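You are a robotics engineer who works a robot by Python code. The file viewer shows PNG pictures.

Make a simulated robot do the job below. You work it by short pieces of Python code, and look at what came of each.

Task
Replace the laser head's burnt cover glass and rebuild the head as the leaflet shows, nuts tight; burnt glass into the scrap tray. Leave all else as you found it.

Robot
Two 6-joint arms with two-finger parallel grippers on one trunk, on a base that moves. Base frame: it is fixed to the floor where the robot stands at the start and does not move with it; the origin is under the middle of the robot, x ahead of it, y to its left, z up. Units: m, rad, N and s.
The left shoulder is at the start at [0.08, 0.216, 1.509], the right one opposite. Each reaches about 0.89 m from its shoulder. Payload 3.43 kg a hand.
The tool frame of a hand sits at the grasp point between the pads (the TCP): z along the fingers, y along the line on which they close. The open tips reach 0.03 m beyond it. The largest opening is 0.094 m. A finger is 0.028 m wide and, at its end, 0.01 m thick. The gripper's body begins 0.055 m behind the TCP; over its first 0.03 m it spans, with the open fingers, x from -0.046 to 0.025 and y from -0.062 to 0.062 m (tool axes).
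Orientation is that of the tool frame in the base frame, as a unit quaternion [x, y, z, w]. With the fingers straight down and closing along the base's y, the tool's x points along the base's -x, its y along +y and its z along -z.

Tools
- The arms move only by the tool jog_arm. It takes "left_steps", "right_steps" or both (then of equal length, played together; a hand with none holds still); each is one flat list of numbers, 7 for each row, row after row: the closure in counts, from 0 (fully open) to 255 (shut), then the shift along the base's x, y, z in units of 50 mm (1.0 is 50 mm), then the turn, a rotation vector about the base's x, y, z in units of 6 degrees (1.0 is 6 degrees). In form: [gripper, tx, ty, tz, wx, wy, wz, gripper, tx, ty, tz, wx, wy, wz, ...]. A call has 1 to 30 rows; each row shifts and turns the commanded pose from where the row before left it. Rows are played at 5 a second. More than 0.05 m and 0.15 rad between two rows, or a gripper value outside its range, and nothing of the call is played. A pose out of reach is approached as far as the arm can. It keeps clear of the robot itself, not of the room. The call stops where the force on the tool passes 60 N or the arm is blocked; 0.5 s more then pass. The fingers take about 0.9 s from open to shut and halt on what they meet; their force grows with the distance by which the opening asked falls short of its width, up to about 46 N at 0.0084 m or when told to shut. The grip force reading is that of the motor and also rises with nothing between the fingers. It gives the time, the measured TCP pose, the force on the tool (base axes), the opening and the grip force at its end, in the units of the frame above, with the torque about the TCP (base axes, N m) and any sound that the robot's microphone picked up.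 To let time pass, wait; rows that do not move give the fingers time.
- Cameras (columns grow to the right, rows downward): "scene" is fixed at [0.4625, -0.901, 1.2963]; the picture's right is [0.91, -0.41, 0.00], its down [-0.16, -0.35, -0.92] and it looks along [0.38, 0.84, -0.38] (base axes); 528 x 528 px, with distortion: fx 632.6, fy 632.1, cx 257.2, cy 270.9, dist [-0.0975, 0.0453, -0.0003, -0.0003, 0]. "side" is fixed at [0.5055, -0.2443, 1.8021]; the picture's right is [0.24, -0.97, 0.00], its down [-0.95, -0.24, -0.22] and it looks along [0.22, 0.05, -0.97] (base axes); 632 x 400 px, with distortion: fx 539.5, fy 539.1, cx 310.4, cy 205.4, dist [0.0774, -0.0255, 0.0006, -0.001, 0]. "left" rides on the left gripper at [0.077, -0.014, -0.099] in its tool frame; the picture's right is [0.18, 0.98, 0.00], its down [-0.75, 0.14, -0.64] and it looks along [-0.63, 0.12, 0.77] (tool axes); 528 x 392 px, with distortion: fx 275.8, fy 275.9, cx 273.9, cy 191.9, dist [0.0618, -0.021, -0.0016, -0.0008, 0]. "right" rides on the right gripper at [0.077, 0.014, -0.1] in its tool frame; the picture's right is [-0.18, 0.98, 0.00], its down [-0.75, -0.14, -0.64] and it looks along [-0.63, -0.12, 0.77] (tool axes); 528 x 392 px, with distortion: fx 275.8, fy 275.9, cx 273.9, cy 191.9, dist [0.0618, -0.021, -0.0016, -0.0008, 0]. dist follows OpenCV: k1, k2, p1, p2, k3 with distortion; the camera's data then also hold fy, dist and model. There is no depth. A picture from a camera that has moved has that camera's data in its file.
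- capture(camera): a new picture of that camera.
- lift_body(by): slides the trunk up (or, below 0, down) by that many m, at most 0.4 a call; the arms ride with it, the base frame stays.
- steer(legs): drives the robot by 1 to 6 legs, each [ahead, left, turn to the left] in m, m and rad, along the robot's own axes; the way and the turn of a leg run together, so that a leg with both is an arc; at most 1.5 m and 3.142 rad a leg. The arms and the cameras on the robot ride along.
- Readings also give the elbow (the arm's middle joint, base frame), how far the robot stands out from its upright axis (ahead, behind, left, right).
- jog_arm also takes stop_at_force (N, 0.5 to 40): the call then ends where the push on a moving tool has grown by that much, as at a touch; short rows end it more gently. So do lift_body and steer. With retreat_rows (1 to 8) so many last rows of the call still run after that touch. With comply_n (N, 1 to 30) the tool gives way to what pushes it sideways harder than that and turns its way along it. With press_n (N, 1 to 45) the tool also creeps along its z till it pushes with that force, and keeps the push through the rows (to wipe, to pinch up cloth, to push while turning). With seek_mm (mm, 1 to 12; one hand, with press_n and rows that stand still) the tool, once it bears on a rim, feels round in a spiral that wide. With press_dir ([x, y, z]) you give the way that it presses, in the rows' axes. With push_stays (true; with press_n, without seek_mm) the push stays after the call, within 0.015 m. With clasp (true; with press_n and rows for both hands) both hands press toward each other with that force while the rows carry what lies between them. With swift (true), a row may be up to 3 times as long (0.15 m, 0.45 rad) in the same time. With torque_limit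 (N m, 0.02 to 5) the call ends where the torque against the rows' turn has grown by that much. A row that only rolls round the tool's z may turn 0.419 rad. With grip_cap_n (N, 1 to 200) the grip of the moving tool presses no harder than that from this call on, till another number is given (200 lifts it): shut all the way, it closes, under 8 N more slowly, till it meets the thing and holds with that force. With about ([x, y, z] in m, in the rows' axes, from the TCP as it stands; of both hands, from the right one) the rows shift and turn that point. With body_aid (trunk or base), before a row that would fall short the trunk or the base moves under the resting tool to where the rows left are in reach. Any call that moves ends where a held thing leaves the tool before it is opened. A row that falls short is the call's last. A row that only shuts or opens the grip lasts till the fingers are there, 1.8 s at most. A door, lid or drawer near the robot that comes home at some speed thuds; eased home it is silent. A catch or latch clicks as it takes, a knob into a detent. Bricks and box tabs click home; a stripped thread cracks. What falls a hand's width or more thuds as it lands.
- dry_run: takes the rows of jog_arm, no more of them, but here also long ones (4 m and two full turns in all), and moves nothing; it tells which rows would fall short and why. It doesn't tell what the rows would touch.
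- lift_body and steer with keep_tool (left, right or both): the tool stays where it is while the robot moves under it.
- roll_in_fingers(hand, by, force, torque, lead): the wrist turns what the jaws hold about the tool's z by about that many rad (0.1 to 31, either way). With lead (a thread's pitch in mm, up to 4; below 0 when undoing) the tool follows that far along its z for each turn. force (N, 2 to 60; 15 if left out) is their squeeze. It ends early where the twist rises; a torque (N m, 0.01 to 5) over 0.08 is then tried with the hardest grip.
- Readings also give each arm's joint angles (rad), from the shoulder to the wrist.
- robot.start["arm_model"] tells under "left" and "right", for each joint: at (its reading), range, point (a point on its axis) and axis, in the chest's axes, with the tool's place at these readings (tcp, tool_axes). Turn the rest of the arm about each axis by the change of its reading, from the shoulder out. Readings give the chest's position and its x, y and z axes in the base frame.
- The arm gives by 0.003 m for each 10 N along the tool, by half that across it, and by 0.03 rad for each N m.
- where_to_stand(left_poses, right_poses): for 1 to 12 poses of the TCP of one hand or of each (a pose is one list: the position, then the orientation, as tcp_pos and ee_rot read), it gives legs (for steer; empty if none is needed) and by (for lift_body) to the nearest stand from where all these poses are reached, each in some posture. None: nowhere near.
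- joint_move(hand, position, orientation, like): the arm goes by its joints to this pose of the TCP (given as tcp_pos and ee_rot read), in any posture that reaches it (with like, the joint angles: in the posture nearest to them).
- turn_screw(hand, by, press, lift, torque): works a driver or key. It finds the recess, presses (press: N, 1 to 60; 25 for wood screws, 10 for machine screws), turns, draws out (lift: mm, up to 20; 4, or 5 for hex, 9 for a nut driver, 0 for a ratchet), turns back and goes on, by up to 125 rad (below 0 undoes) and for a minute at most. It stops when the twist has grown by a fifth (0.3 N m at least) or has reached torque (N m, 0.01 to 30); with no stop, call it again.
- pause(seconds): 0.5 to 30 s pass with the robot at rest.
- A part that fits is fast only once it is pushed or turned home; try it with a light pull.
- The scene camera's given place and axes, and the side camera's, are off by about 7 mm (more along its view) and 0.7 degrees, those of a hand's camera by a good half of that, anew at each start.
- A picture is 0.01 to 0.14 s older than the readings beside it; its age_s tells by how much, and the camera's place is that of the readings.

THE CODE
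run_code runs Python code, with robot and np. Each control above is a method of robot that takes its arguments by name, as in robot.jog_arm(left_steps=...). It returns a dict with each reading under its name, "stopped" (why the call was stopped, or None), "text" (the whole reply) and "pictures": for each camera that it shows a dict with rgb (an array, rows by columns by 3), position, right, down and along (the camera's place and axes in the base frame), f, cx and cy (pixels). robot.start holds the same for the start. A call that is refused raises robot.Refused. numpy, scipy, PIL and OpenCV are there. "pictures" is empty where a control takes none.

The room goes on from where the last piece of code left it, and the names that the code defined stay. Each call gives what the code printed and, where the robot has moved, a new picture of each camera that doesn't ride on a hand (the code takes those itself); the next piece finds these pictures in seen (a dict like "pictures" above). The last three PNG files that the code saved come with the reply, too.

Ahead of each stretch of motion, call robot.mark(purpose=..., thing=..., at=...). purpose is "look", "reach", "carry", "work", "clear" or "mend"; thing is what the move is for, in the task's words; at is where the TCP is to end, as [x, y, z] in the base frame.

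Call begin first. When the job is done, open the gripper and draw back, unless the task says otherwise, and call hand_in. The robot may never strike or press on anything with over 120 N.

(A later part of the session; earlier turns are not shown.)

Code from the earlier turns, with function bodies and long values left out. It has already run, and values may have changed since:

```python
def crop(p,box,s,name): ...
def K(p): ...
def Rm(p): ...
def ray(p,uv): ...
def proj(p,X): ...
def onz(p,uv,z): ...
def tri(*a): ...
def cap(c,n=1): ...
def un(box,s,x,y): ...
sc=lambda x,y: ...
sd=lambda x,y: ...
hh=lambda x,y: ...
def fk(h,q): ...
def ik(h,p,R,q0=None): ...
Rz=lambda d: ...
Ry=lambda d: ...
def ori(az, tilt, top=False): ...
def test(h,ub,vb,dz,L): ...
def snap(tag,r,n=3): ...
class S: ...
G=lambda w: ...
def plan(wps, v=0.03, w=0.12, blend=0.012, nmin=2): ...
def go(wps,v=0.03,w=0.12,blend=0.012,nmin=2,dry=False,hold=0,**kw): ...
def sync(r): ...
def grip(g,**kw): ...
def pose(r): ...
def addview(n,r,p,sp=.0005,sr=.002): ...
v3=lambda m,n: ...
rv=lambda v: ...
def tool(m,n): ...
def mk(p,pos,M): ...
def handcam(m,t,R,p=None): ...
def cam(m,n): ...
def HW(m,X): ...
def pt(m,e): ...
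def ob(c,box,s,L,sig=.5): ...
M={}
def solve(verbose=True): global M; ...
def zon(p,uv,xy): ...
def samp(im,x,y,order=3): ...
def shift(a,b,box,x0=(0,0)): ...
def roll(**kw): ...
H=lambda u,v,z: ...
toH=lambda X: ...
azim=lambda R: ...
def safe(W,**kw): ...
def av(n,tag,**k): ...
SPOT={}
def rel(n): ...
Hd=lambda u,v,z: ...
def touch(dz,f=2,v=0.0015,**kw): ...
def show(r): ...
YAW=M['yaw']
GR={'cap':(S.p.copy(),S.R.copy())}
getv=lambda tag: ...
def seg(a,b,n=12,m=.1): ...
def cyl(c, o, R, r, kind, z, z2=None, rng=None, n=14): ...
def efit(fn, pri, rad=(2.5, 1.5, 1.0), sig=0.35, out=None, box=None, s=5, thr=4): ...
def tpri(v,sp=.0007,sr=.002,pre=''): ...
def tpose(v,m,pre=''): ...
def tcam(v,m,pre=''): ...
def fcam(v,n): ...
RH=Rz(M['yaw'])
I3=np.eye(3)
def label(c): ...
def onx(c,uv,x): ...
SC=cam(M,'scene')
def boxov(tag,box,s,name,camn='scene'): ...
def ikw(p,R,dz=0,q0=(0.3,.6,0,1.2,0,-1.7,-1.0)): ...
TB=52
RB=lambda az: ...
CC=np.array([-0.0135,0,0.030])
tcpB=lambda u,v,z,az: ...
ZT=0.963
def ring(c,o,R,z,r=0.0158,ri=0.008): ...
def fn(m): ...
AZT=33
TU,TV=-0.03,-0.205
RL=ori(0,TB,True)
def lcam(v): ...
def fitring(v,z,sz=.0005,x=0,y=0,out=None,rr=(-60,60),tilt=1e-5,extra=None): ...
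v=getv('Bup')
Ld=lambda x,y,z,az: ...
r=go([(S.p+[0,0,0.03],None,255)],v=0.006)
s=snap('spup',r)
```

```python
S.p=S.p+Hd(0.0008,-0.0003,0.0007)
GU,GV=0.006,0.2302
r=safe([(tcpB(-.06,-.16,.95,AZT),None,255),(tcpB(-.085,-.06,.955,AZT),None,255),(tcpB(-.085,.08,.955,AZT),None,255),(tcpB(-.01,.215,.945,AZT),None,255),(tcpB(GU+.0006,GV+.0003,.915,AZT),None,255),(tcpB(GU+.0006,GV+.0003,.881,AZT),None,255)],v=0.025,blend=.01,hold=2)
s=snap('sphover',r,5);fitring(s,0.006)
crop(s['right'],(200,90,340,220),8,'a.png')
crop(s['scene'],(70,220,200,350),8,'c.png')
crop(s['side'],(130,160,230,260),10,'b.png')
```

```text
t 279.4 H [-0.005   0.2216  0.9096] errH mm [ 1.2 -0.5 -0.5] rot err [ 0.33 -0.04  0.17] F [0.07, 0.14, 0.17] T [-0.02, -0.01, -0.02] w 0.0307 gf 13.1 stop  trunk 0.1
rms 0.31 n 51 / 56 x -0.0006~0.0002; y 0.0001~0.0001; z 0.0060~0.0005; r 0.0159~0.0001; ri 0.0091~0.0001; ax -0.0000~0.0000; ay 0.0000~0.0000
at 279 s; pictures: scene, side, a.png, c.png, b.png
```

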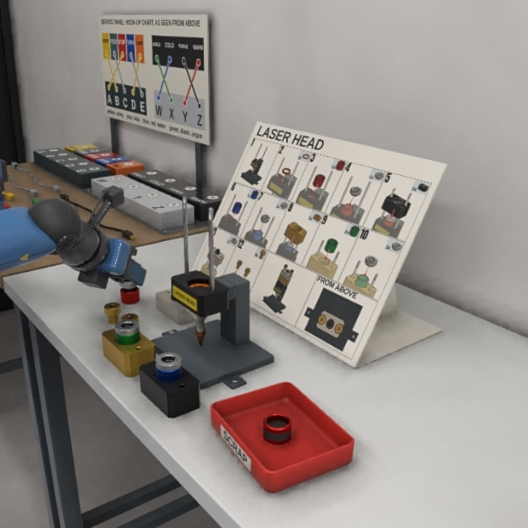

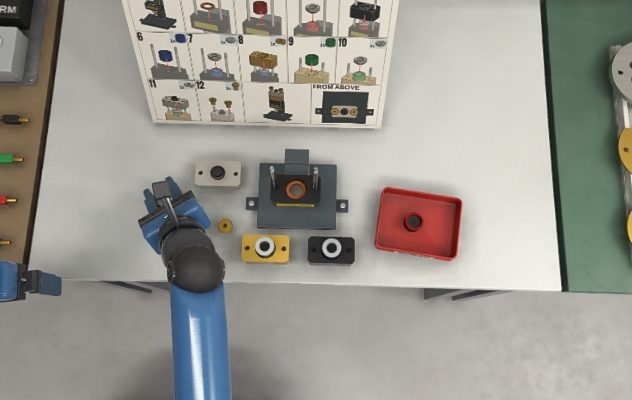

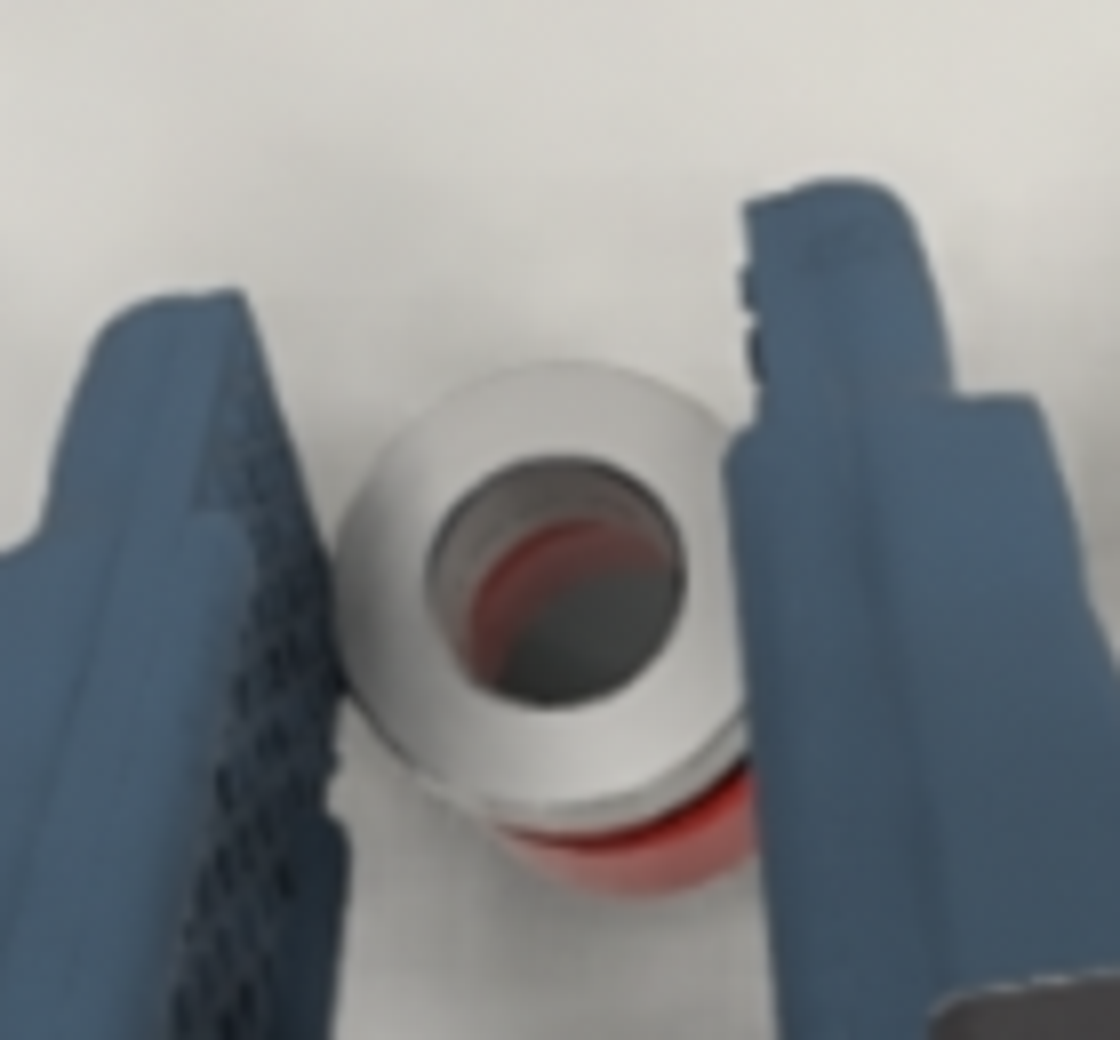

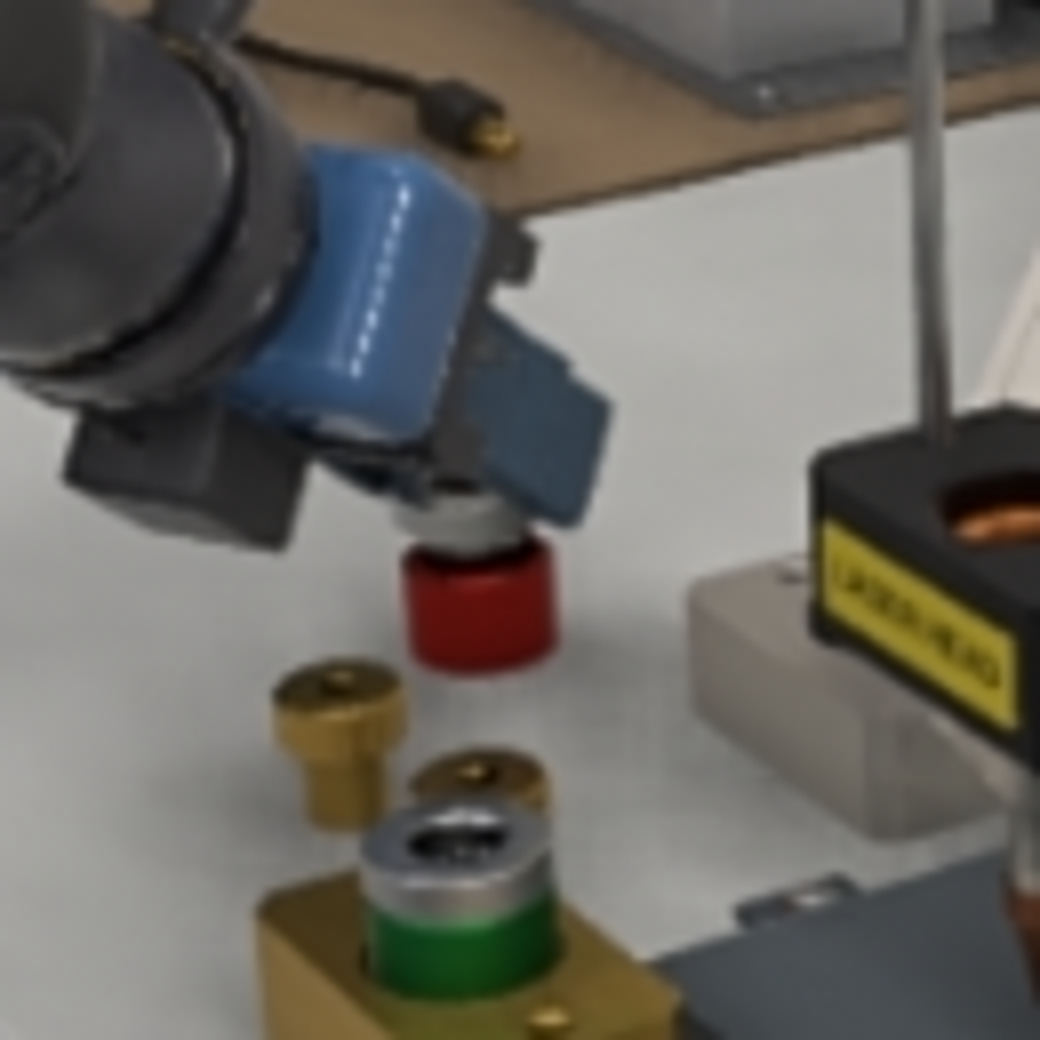

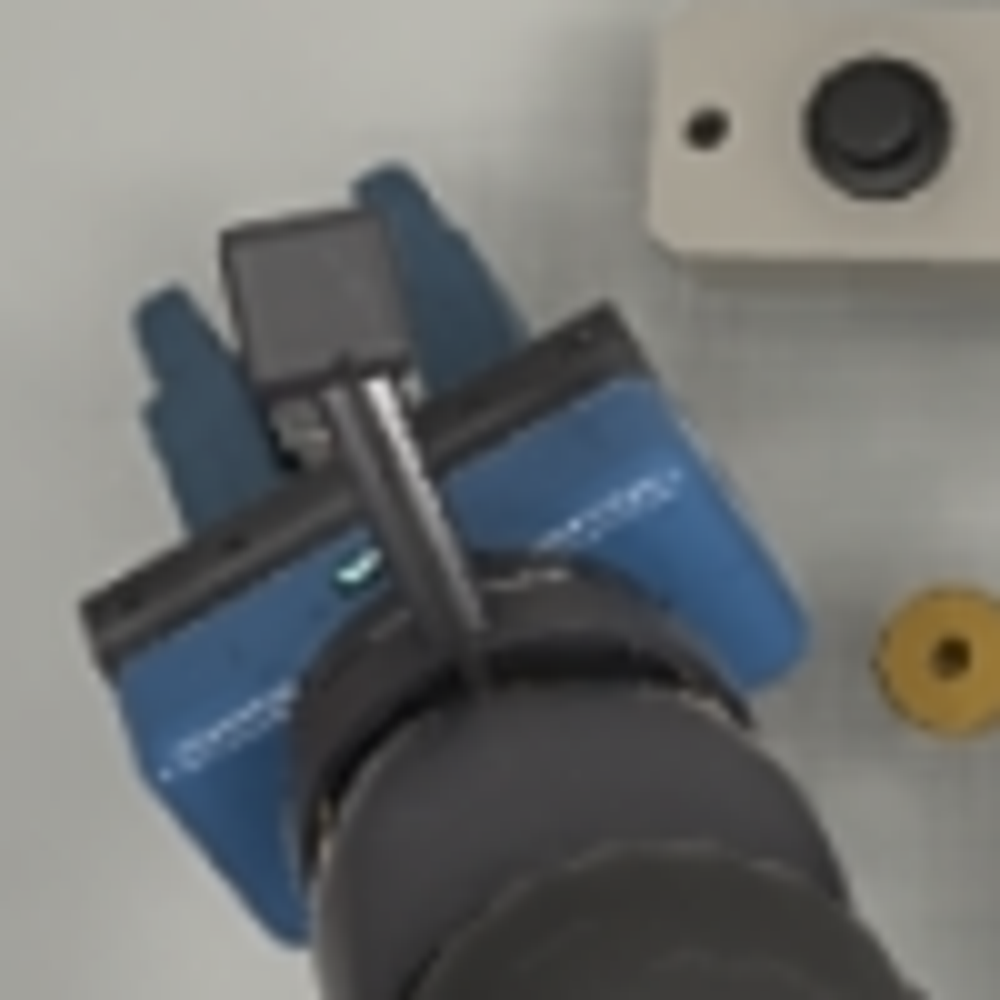

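```python
v=getv('sphover');pr=tpri(v);c0=fcam(v,'scene')
def arc(o,R,r,a,b,z=0,n=14):
    t=np.radians(np.linspace(a,b,n));return o+np.c_[r*np.cos(t),r*np.sin(t),z+0*t]@R.T
def fn(m):
    c=tcam(v,m);t,R=tpose(v,m);RLw=R@RL.T;o=t+R@CC+RLw@[m['x'],m['y'],m['z']];g=H(m['cu'],m['cv'],0)
    L=[(c,arc(o,RLw,.0158,-50,80)),(c,arc(o,RLw,.0091,0,345,n=24))]
    L+=[(c,cyl(c,g,I3,.0157,'F',m['zb'],rng=(-70,15)))]
    L+=[(c0,cyl(c0,g,I3,.0157,k,.85,.868)) for k in'LR']+[(c0,cyl(c0,g,I3,.0157,'F',m['zb']))]
    L+=[(c0,cyl(c0,o,RLw,.0118,'F',m['zs'],rng=(-60,60)))]
    return L
m=efit(fn,dict(**pr,x=(-.0007,.001),y=(0,.001),z=(.0062,.0003),cu=(GU,.0005),cv=(GV,.0005),zb=(.8486,.0005),zs=(-.011,.003)),out='a.png')
t,R=tpose(v,m);o=toH(t+R@CC+R@RL.T@[m['x'],m['y'],m['z']]);print('spacer',o,'off mm',(o[:2]-[m['cu'],m['cv']])*1e3,'true-cmd',toH(t)-toH(S.p))
crop(v['scene'],(110,270,150,310),25,'b.png')
```

```text
rms 0.22 n 107 / 108 tu -0.0063~0.0003; tv 0.2228~0.0004; tz 0.9089~0.0007; r0 0.0003~0.0020; r1 0.0003~0.0020; r2 0.0001~0.0020; x -0.0008~0.0002; y 0.0000~0.0001; z 0.0065~0.0004; cu 0.0059~0.0002; cv 0.2301~0.0004; zb 0.8488~0.0003; zs -0.0121~0.0007
spacer [0.0059 0.2309 0.8864] off mm [-0.06    0.8079] true-cmd [-0.0001  0.0006 -0.0012]
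at 279 s; pictures: a.png, b.png
```

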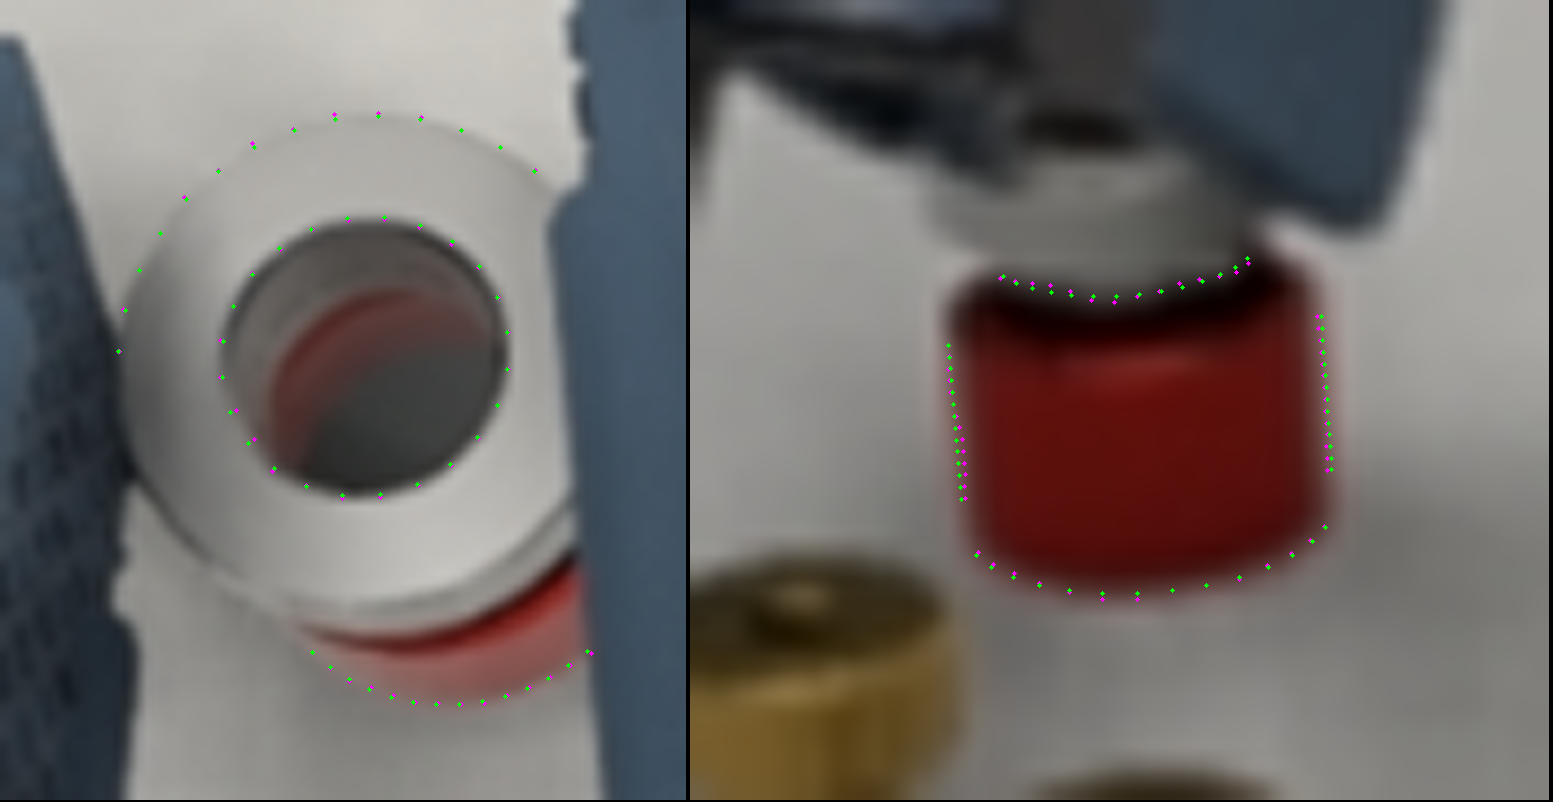

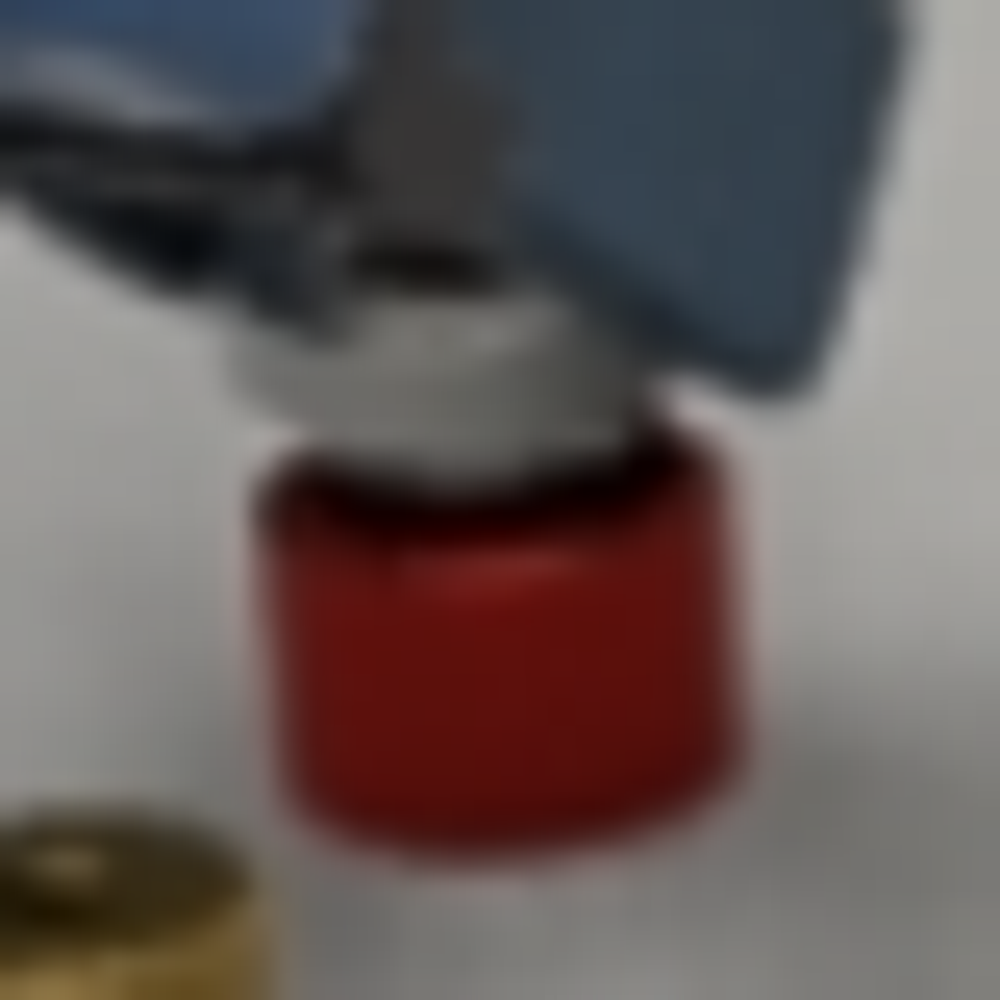

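```python
def down(dxy,d1,dz,f=2,v=0.0015,**kw):
    p1=S.p+Hd(dxy[0],dxy[1],-d1);R0=S.R.copy()
    r=go([(p1,None,None),(p1+[0,0,dz+d1],None,None)],v=v,blend=0,stop_at_force=f,**kw)
    if r['stopped']: S.p=np.r_[p1[:2],r['right_tcp_pos'][2]];S.R=R0
    return r
z0_=S.p[2];r=down((0.0001,-0.0007),0.0025,-0.013,f=2.5);print('went',z0_-S.p[2])
s=snap('spdown',r,5);fitring(s,0.006)
crop(s['right'],(200,90,340,220),8,'a.png')
crop(s['scene'],(110,270,150,310),25,'b.png')
```

```text
t 281.6 H [-0.0063  0.222   0.9013] errH mm [-0.1  0.6  4.2] rot err [ 0.33 -0.04  0.17] F [0.0, 0.7, 0.9] T [-0.01, -0.03, -0.02] w 0.0307 gf 12.8 stop stopped in row 8 (right hand): the force on the tool changed by as much as was asked; the commanded pose now l trunk 0.1
went 0.008807989433460506
rms 0.3 n 48 / 56 x -0.0008~0.0002; y 0.0001~0.0001; z 0.0060~0.0005; r 0.0156~0.0001; ri 0.0092~0.0001; ax -0.0000~0.0000; ay 0.0000~0.0000
at 282 s; pictures: scene, side, a.png, b.png
```

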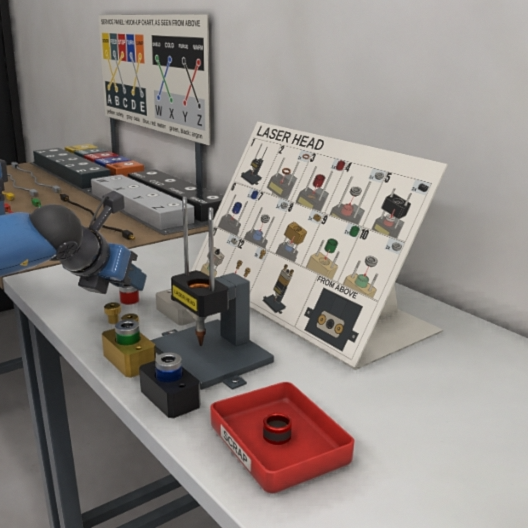

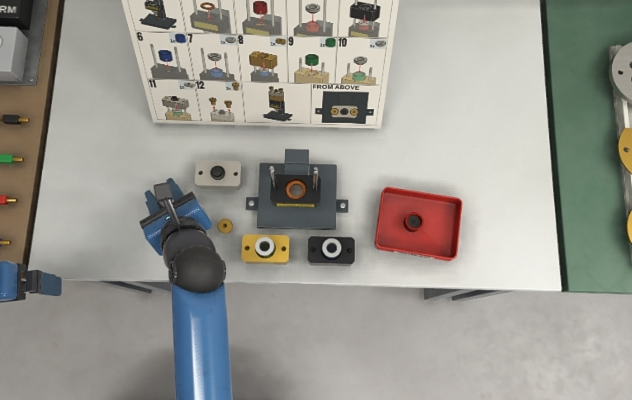

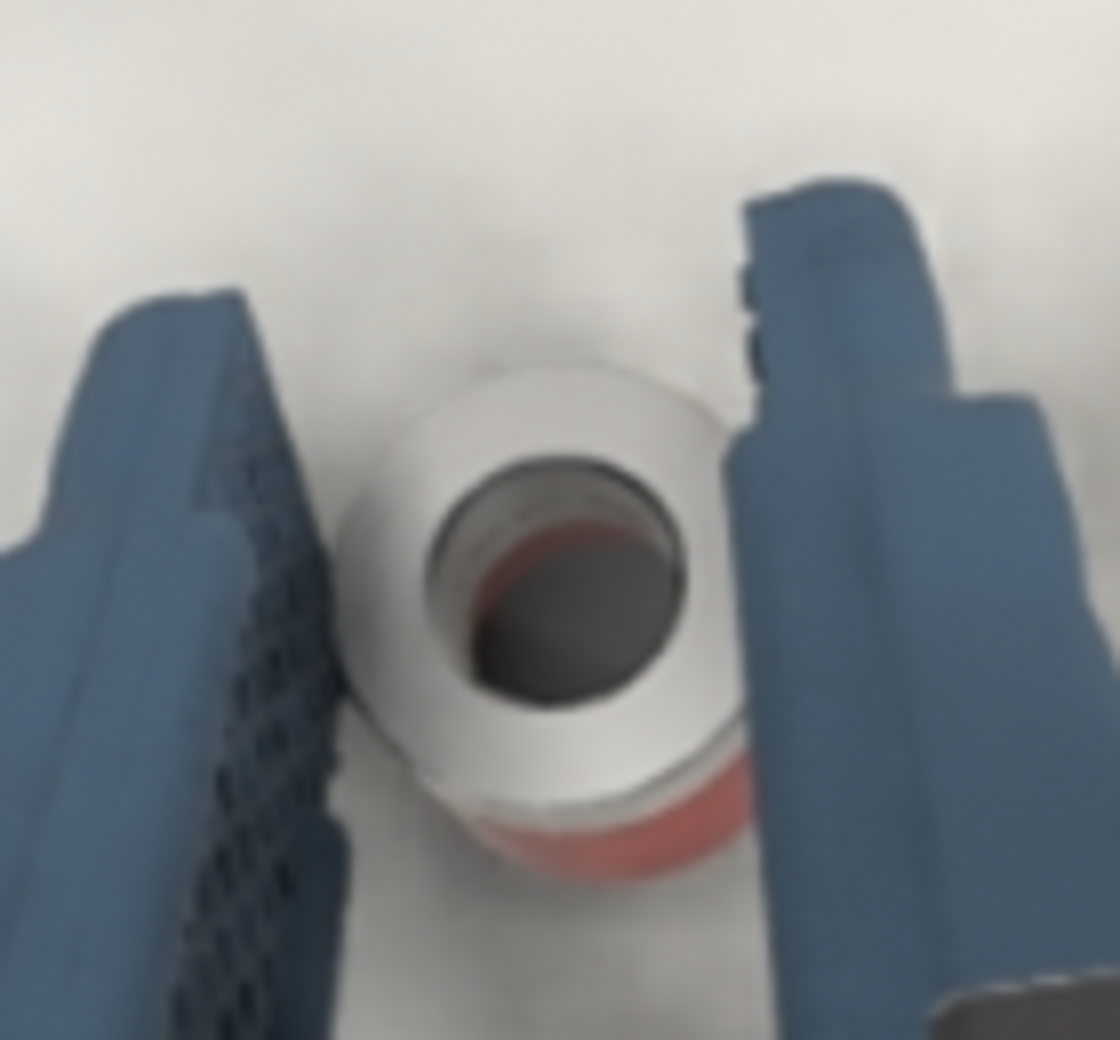

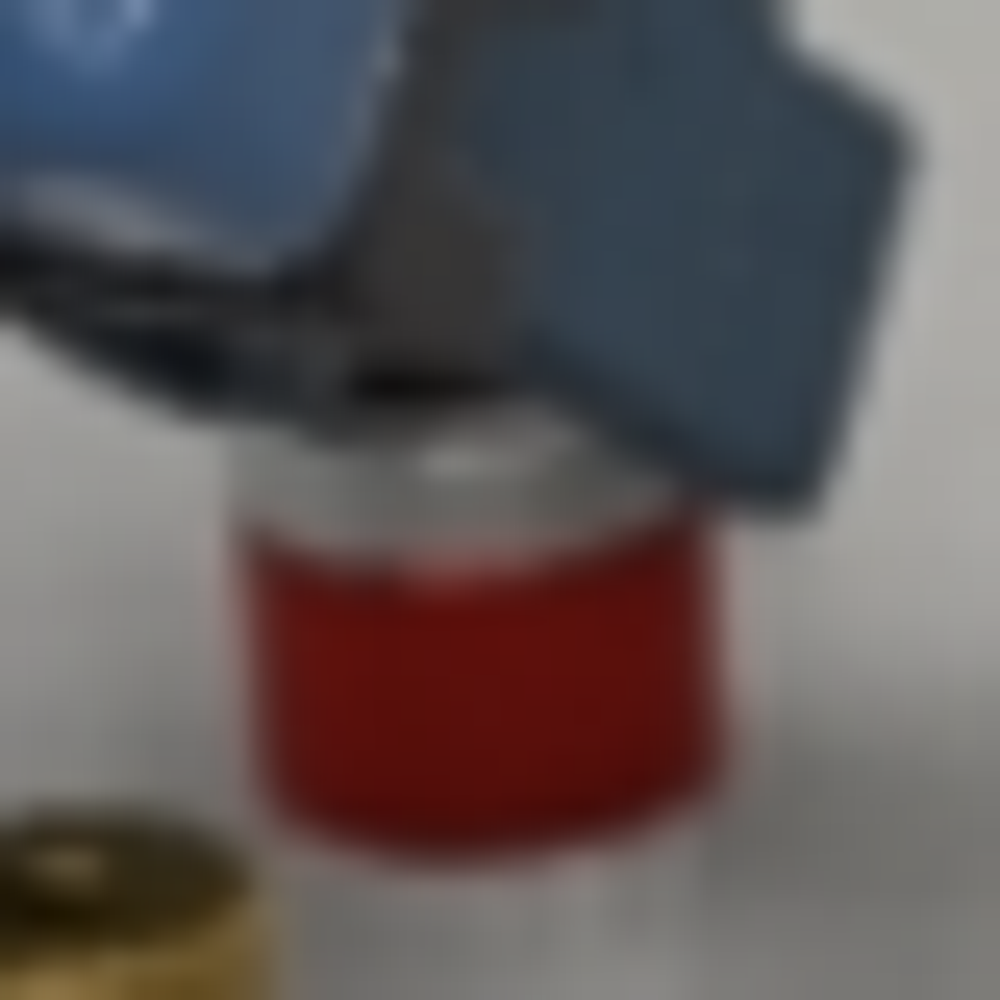

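```python
robot.mark(purpose='reach',thing='new cover glass',at=list(S.p+[0,0,-.0114]))
grip(G(0.038))
r=go([(S.p+Ld(-0.0012,0,-0.0118,AZT),None,None)],v=0.005)
r=grip(255,grip_cap_n=18)
s=snap('newgrip',r,5);fitring(s,0.017,x=.0005,out='c.png')
crop(s['right'],(200,90,340,220),8,'a.png')
crop(s['scene'],(110,270,150,310),25,'b.png')
```

```text
t 282.2 H [-0.008   0.2205  0.9003] errH mm [-1.9 -1.  -1. ] rot err [ 0.33 -0.04  0.17] F [-0.02, 0.0, 0.74] T [0.01, -0.02, 0.04] w 0.0379 gf 0.0 stop  trunk 0.1
t 283.7 H [-0.0072  0.2203  0.8893] errH mm [ 0.  -0.5 -0.2] rot err [ 0.33 -0.04  0.17] F [1.0, 0.3, 0.5] T [-0.03, -0.01, 0.0] w 0.0379 gf 0.1 stop  trunk 0.1
t 284.6 H [-0.0083  0.2202  0.8884] errH mm [-1.1 -0.6 -1.1] rot err [ 0.33 -0.04  0.17] F [-0.23, 0.08, 0.17] T [0.0, 0.0, 0.01] w 0.0311 gf 17.6 stop  trunk 0.1
rms 0.34 n 50 / 56 x 0.0015~0.0002; y 0.0002~0.0001; z 0.0170~0.0005; r 0.0157~0.0001; ri 0.0092~0.0001; ax -0.0000~0.0000; ay 0.0000~0.0000
at 285 s; pictures: scene, side, c.png, a.png, b.png
```

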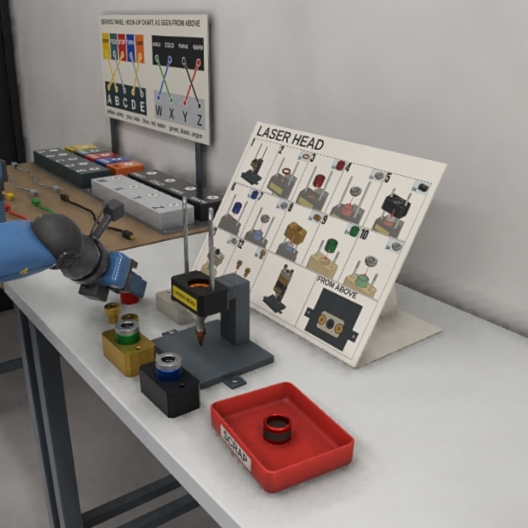

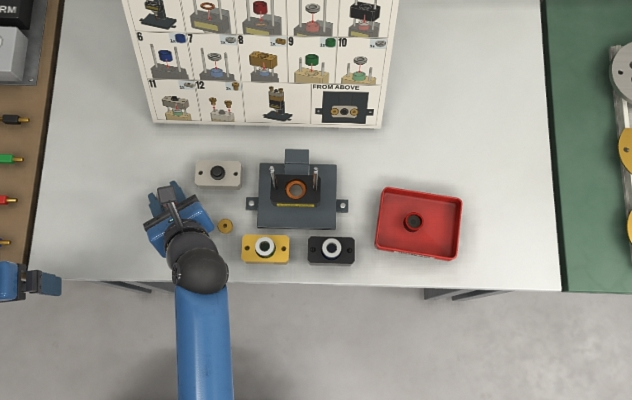

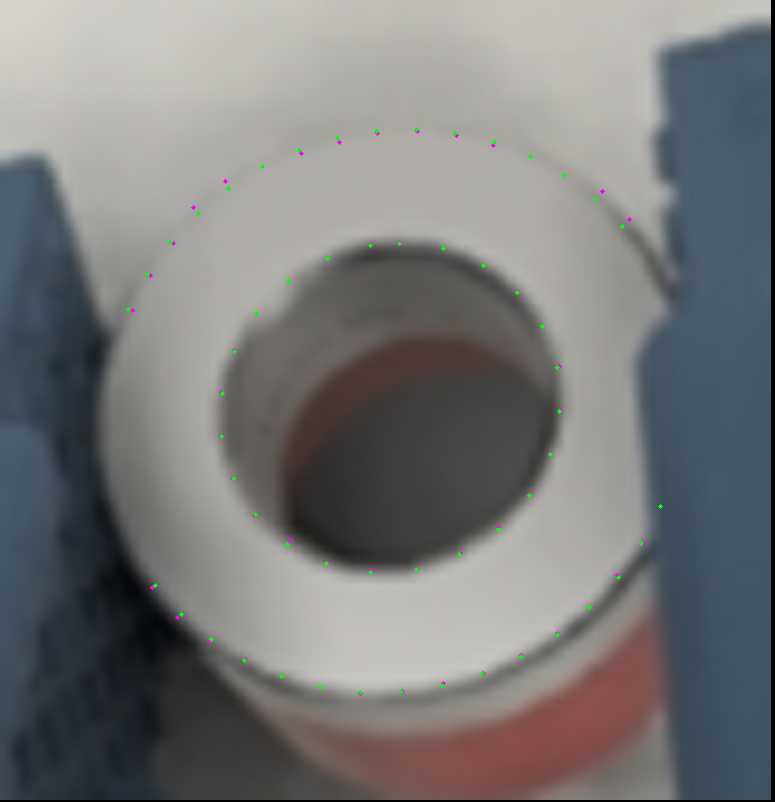

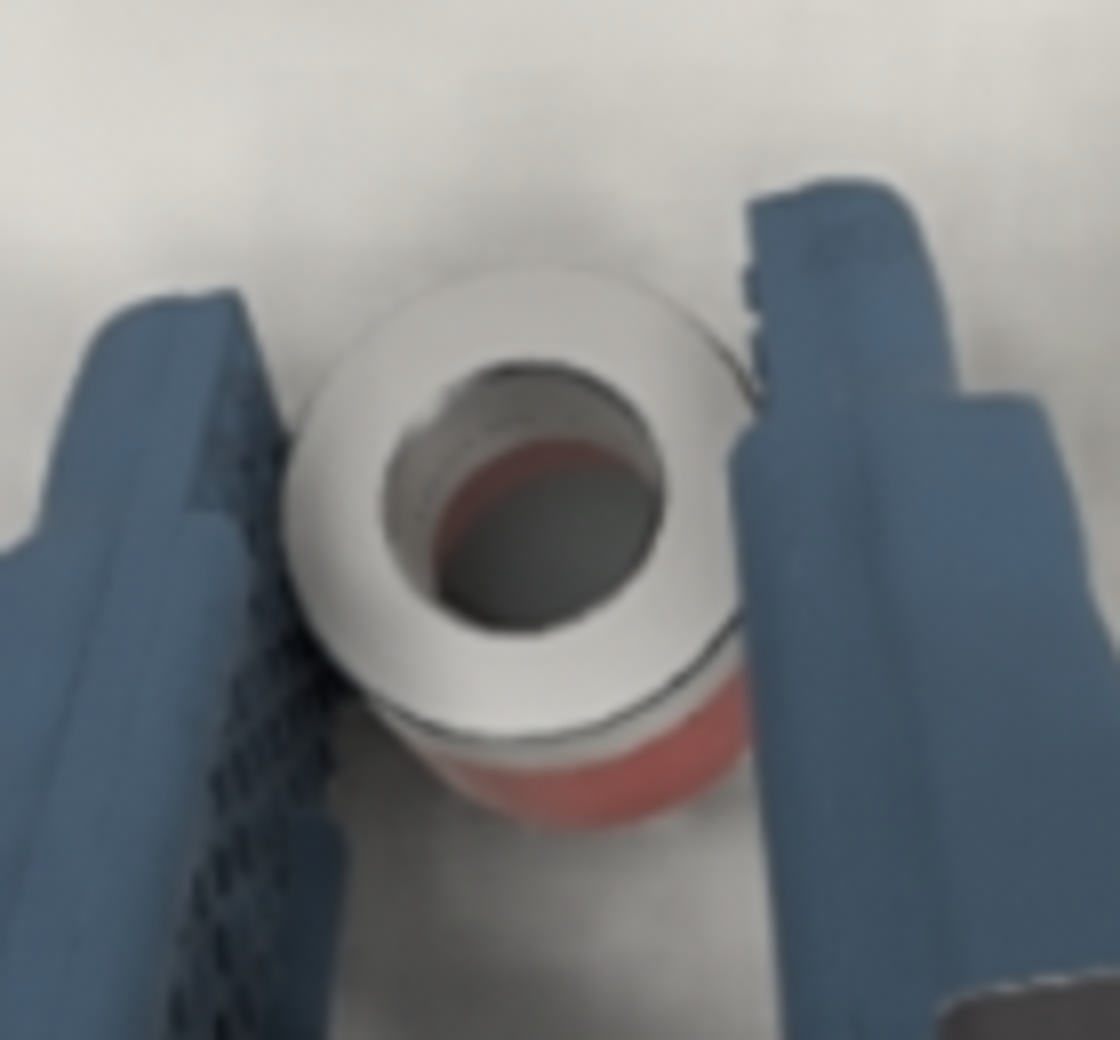

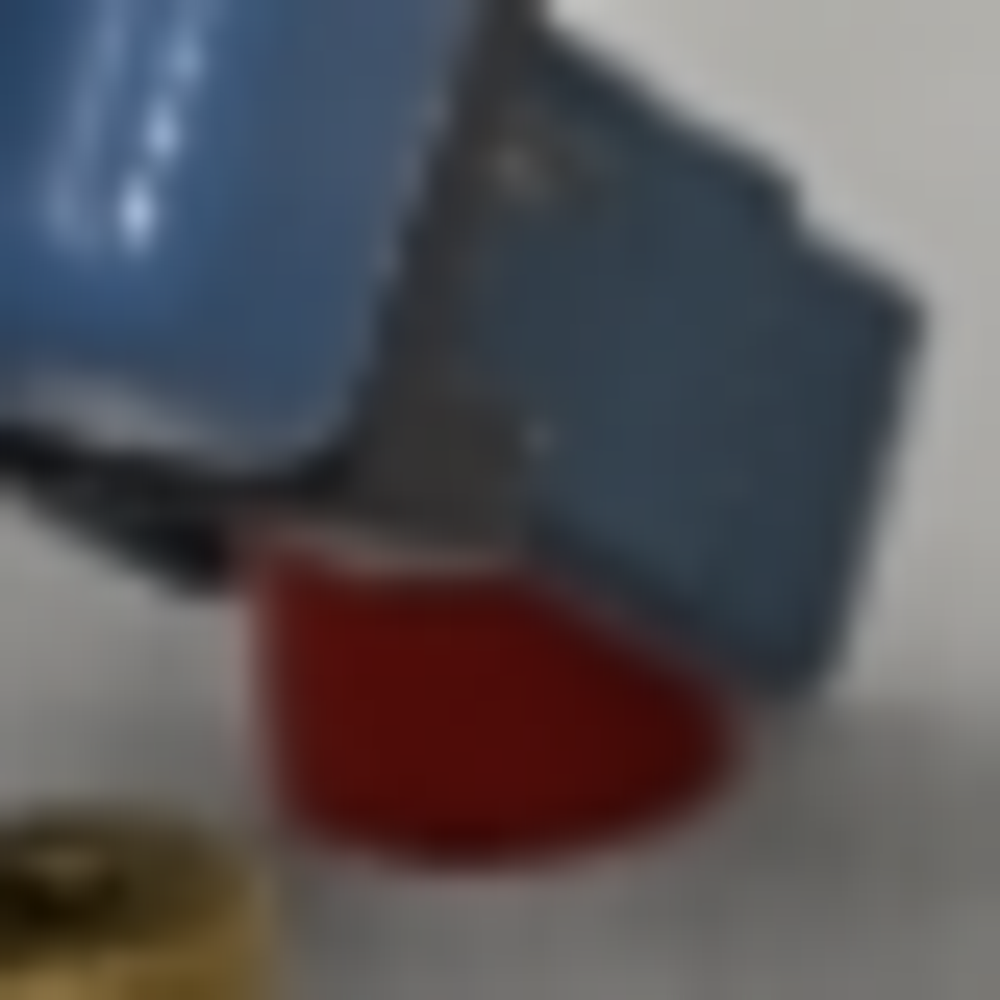

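```python
robot.mark(purpose='carry',thing='new cover glass',at=list(tcpB(0,0,.967,78)))
S.p=S.p+Hd(-0.0005,-0.0003,-0.0005)
r=safe([(S.p+[0,0,0.08],None,255),(tcpB(0,.17,1.08,38),RB(38),255),(tcpB(0,.10,1.102,52),RB(52),255),(tcpB(0,0,1.098,78),RB(78),255)],v=0.025)
s=snap('newabove',r);fitring(s,0.017,x=.001)
r=safe([(tcpB(0,-.0006,.980,78),None,255)],v=0.012,hold=1)
s=snap('newhover',r,5);fitring(s,0.017,x=.001)
crop(s['right'],(150,40,390,240),5,'a.png')
crop(np.clip(s['scene']['rgb']*1.8,0,255).astype(np.uint8),(170,245,230,305),18,'b.png')
crop(s['side'],(260,150,335,220),14,'c.png')
```

```text
t 289.0 H [-0.0034 -0.0141  1.1284] errH mm [-0.3  0.9  1.3] rot err [ 0.01 -0.1   0.26] F [-0.3, -1.2, 0.6] T [-0.02, -0.01, -0.05] w 0.0311 gf 17.4 stop  trunk 0.1
rms 0.16 n 55 / 56 x 0.0014~0.0002; y 0.0002~0.0001; z 0.0170~0.0005; r 0.0158~0.0001; ri 0.0092~0.0001; ax 0.0000~0.0000; ay 0.0000~0.0000
t 291.7 H [-0.0052 -0.0152  1.0085] errH mm [-2.   0.4 -0.6] rot err [ 0.01 -0.03  0.11] F [0.1, 0.0, -0.5] T [0.01, 0.0, 0.02] w 0.0311 gf 17.1 stop  trunk 0.1
rms 0.2 n 45 / 56 x 0.0015~0.0002; y 0.0002~0.0001; z 0.0171~0.0005; r 0.0160~0.0001; ri 0.0091~0.0001; ax -0.0000~0.0000; ay -0.0000~0.0000
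at 292 s; pictures: scene, side, a.png, b.png, c.png
```

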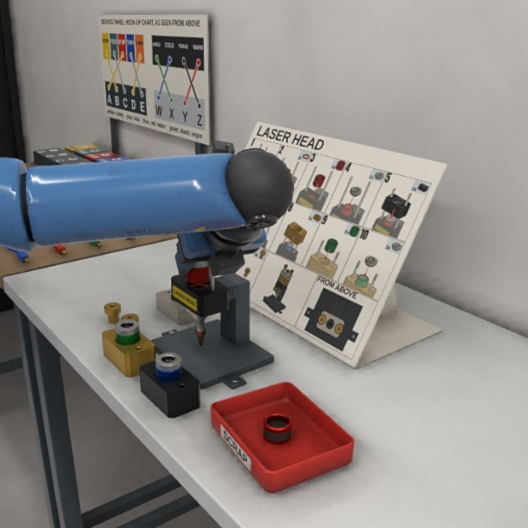

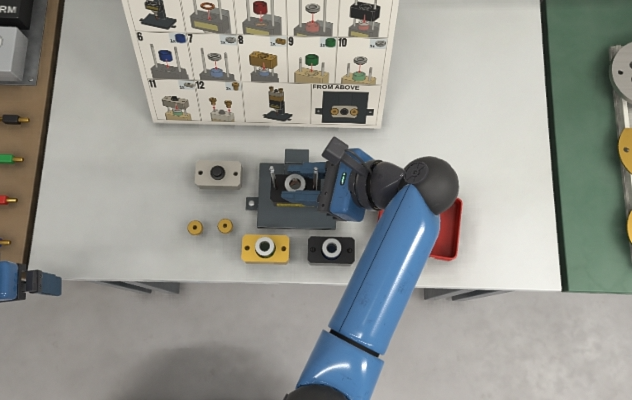

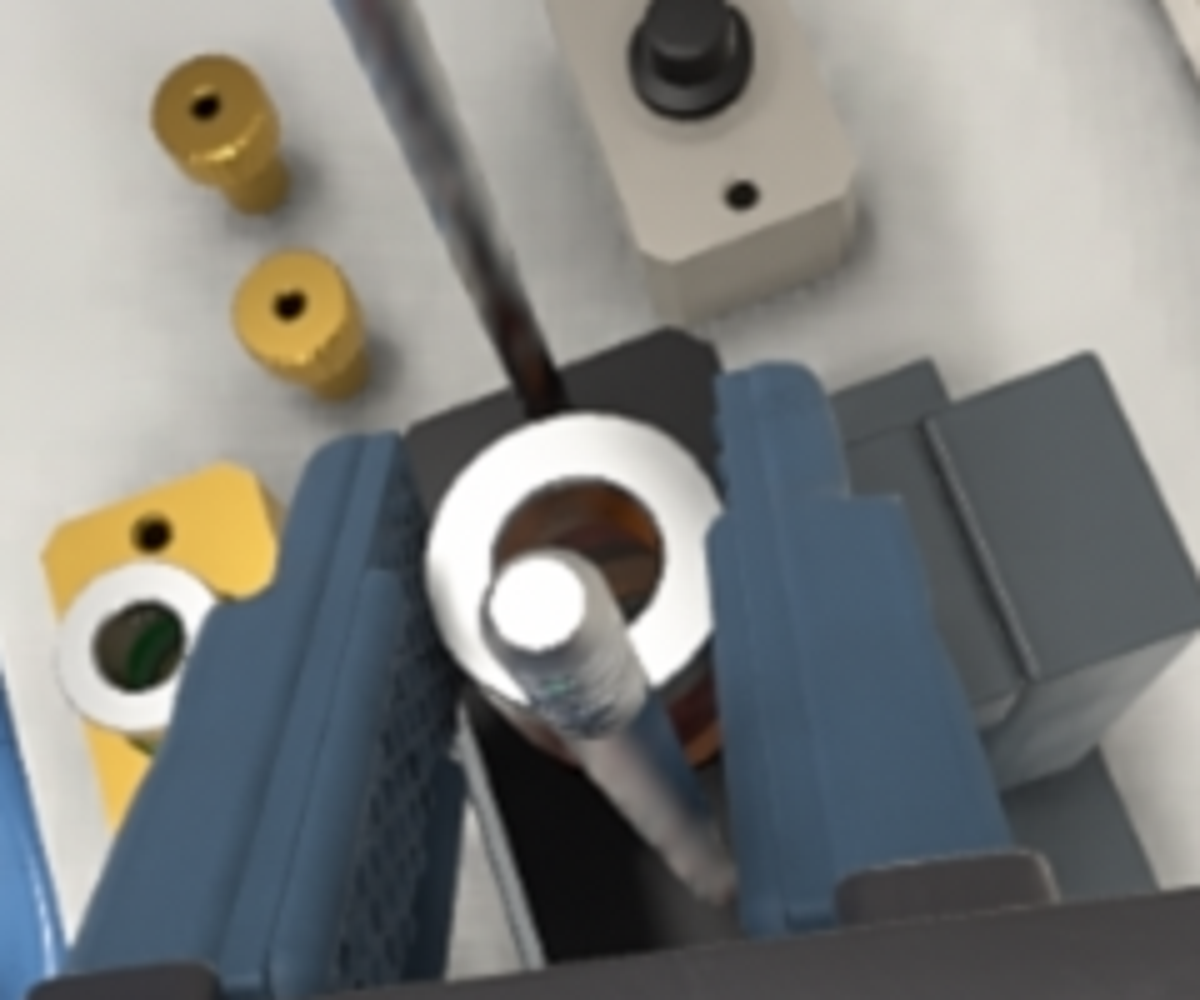

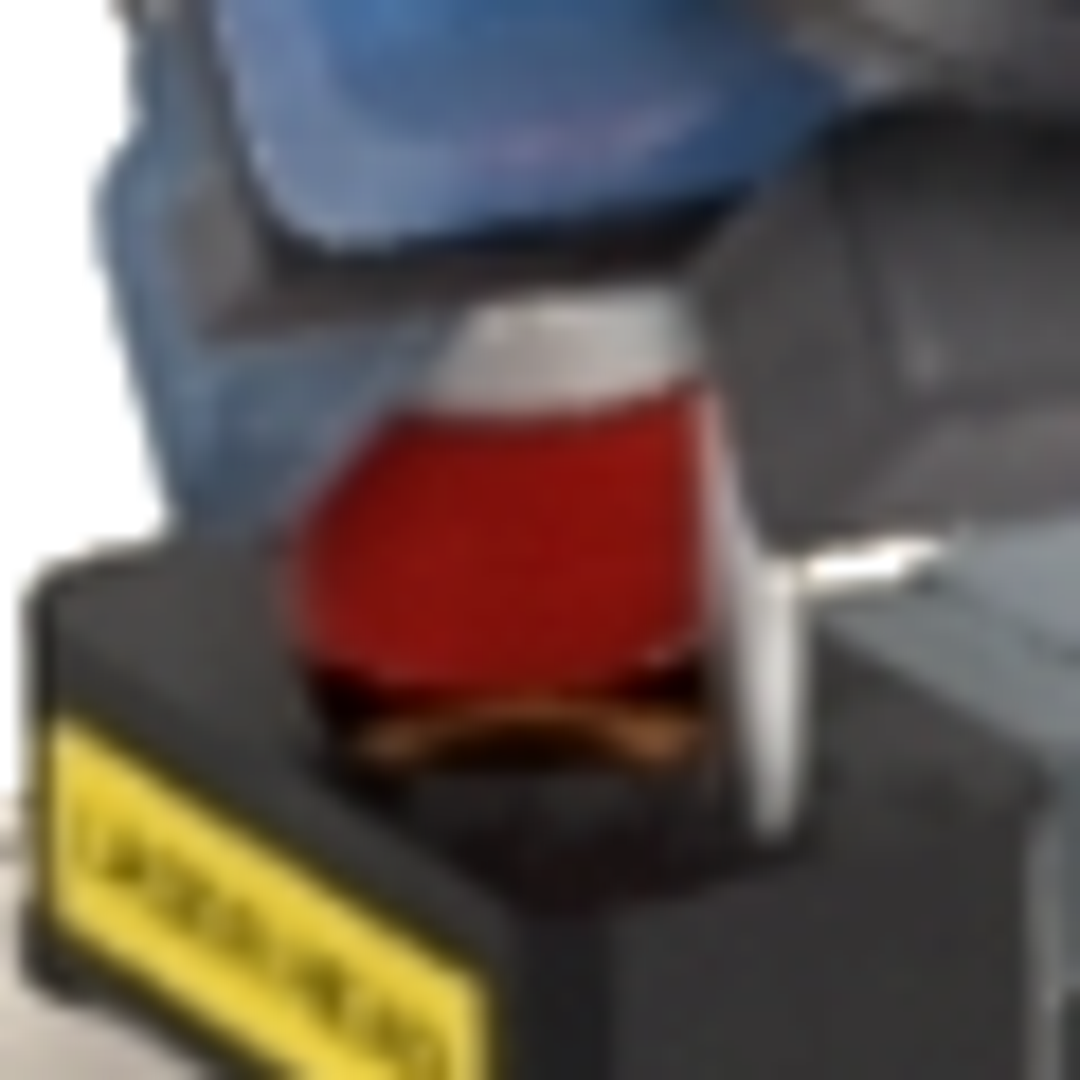

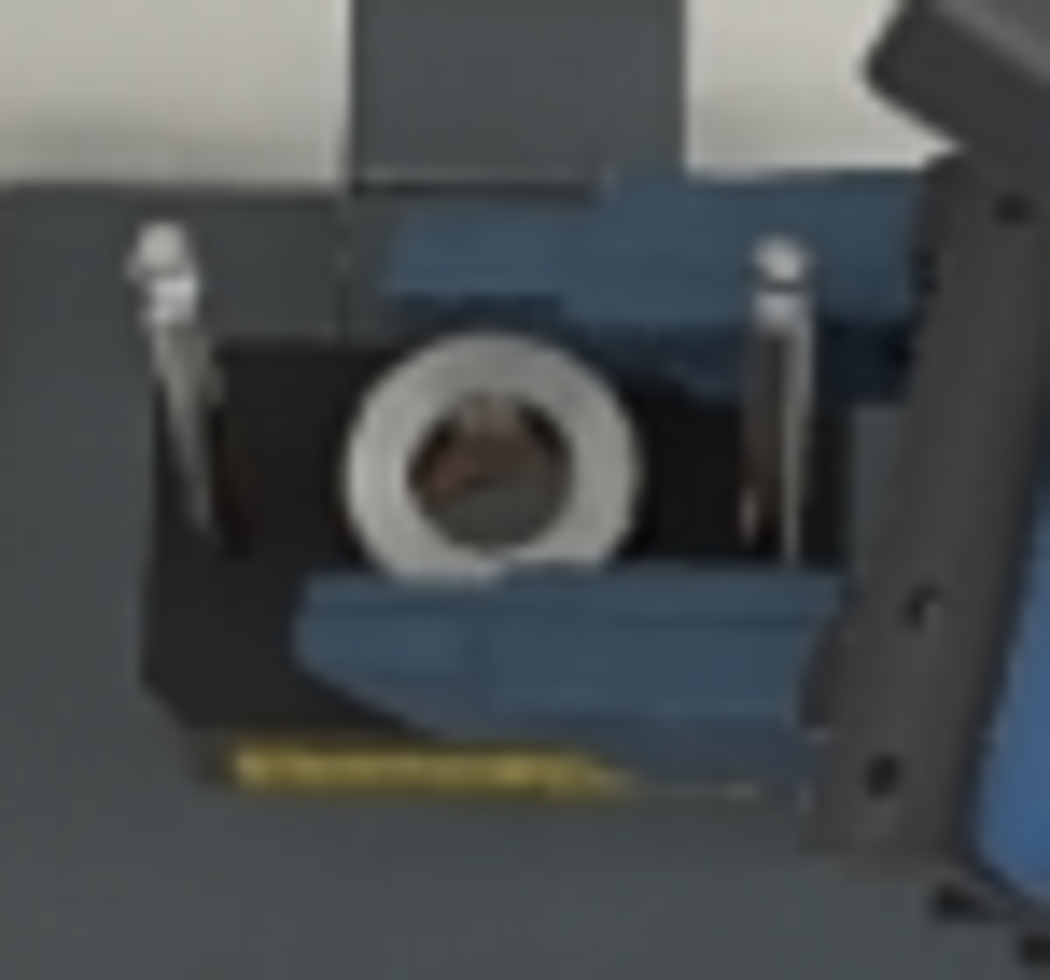

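```python
def sidering(tag,z,full=False,u=0,v_=0):
    c=fcam(getv(tag),'side')
    def fn(m):
        o=H(m['u'],m['v'],z);return [(c,arc(o,RH,m['r'],-110,110,n=24)),(c,arc(o,RH,m['ri'],0,345,n=24))]
    return efit(fn,dict(u=(u,.003),v=(v_,.003),r=(.016,.0003),ri=(.0085,.001)),rad=(2,1,1))
sidering('blackdown',.984);sidering('Bgrip',.984);sidering('scrape0',.9915);sidering('newhover',.997)
def locB(tag,x,out=None):
    v=getv(tag);pr=tpri(v,sp=.001)
    def fn(m):
        c=tcam(v,m);b=M['b']
        return [(c,HW(M,seg((-.017,.04,ZT),(-.006,.04,ZT),8))),(c,HW(M,seg((.008,.04,ZT),(.017,.04,ZT),8))),(c,HW(M,seg((.018,.04,ZT),(b,.035,ZT),5))),(c,HW(M,seg((-b,-.035,ZT),(-b,-.01,ZT),12)))]+[(c,cyl(c,H(0,M['s'],0),I3,.0028,k,.985,1.02)) for k in'LR']
    m=efit(fn,pr)
    def fn2(m): c=tcam(v,m);return fn(m)+[(c,arc(H(0,-M['s'],M['zr']),RH,m['rt'],0,340,n=18))]
    v_=getv(tag);c=tcam(v,m);q=proj(c,H(0,-M['s'],M['zr']))[0];print('rod top px5',(q-[150,40]+.5)*5)
    t,R=tpose(v,m);print(tag,'ring H',toH(t+R@CC+R@RL.T@[x,0.0002,.017]))
locB('Bgrip',.001);locB('scrape0',.001);locB('newhover',.0015)
```

```text
rms 0.1 n 48 / 48 u 0.0001~0.0001; v 0.0000~0.0001; r 0.0161~0.0001; ri 0.0085~0.0001
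rms 0.13 n 48 / 48 u 0.0009~0.0001; v 0.0001~0.0001; r 0.0160~0.0001; ri 0.0087~0.0001
rms 0.15 n 48 / 48 u 0.0002~0.0001; v 0.0001~0.0001; r 0.0160~0.0001; ri 0.0087~0.0001
rms 0.14 n 48 / 48 u -0.0010~0.0001; v 0.0002~0.0001; r 0.0159~0.0001; ri 0.0090~0.0001
rms 0.22 n 59 / 61 tu -0.0028~0.0001; tv -0.0137~0.0004; tz 0.9919~0.0006; r0 0.0003~0.0020; r1 -0.0021~0.0020; r2 0.0011~0.0020
rod top px5 [393.3748 513.4102]
Bgrip ring H [0.0003 0.0024 0.9798]
rms 0.19 n 60 / 61 tu -0.0034~0.0001; tv -0.0144~0.0004; tz 1.0009~0.0006; r0 -0.0005~0.0020; r1 -0.0002~0.0016; r2 -0.0002~0.0017
rod top px5 [470.4379 581.0262]
scrape0 ring H [-0.0002  0.0016  0.9888]
rms 0.22 n 59 / 61 tu -0.0048~0.0001; tv -0.0150~0.0004; tz 1.0068~0.0007; r0 -0.0002~0.0019; r1 -0.0000~0.0016; r2 0.0001~0.0016
rod top px5 [533.8009 606.9387]
newhover ring H [-0.0016  0.0015  0.9947]
at 292 s; pictures: none, as the robot has not moved
```

```python
z0_=S.p[2];r=down((0.0012,-0.0001),0.003,-0.0165,f=4);print('went',z0_-S.p[2], 'old grip z',GR['glass'][0][2])
s=snap('newdown',r,5);fitring(s,0.017,x=.001);sidering('newdown',.984)
crop(s['right'],(150,40,390,240),5,'a.png')
im=np.hstack([getv(t)['scene']['rgb'][255:305,175:225] for t in('Bgrip','newdown')])
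crop(np.clip(im*1.8,0,255).astype(np.uint8),(0,0,100,50),15,'b.png')
```

```text
t 295.0 H [-0.0026 -0.0169  0.9963] errH mm [-0.6 -1.3  3.7] rot err [ 0.3  -0.02  0.29] F [-0.1, 0.2, 0.9] T [0.01, 0.04, 0.01] w 0.0311 gf 17.2 stop stopped in row 14 (right hand): the force on the tool changed by as much as was asked; the commanded pose now  trunk 0.1
went 0.01280798943346051 old grip z 0.9961079894334605
rms 0.38 n 39 / 56 x 0.0015~0.0002; y 0.0003~0.0001; z 0.0171~0.0005; r 0.0161~0.0001; ri 0.0092~0.0001; ax -0.0000~0.0000; ay 0.0000~0.0000
rms 0.15 n 48 / 48 u 0.0007~0.0002; v -0.0000~0.0001; r 0.0160~0.0001; ri 0.0089~0.0001
at 295 s; pictures: scene, side, a.png, b.png
```

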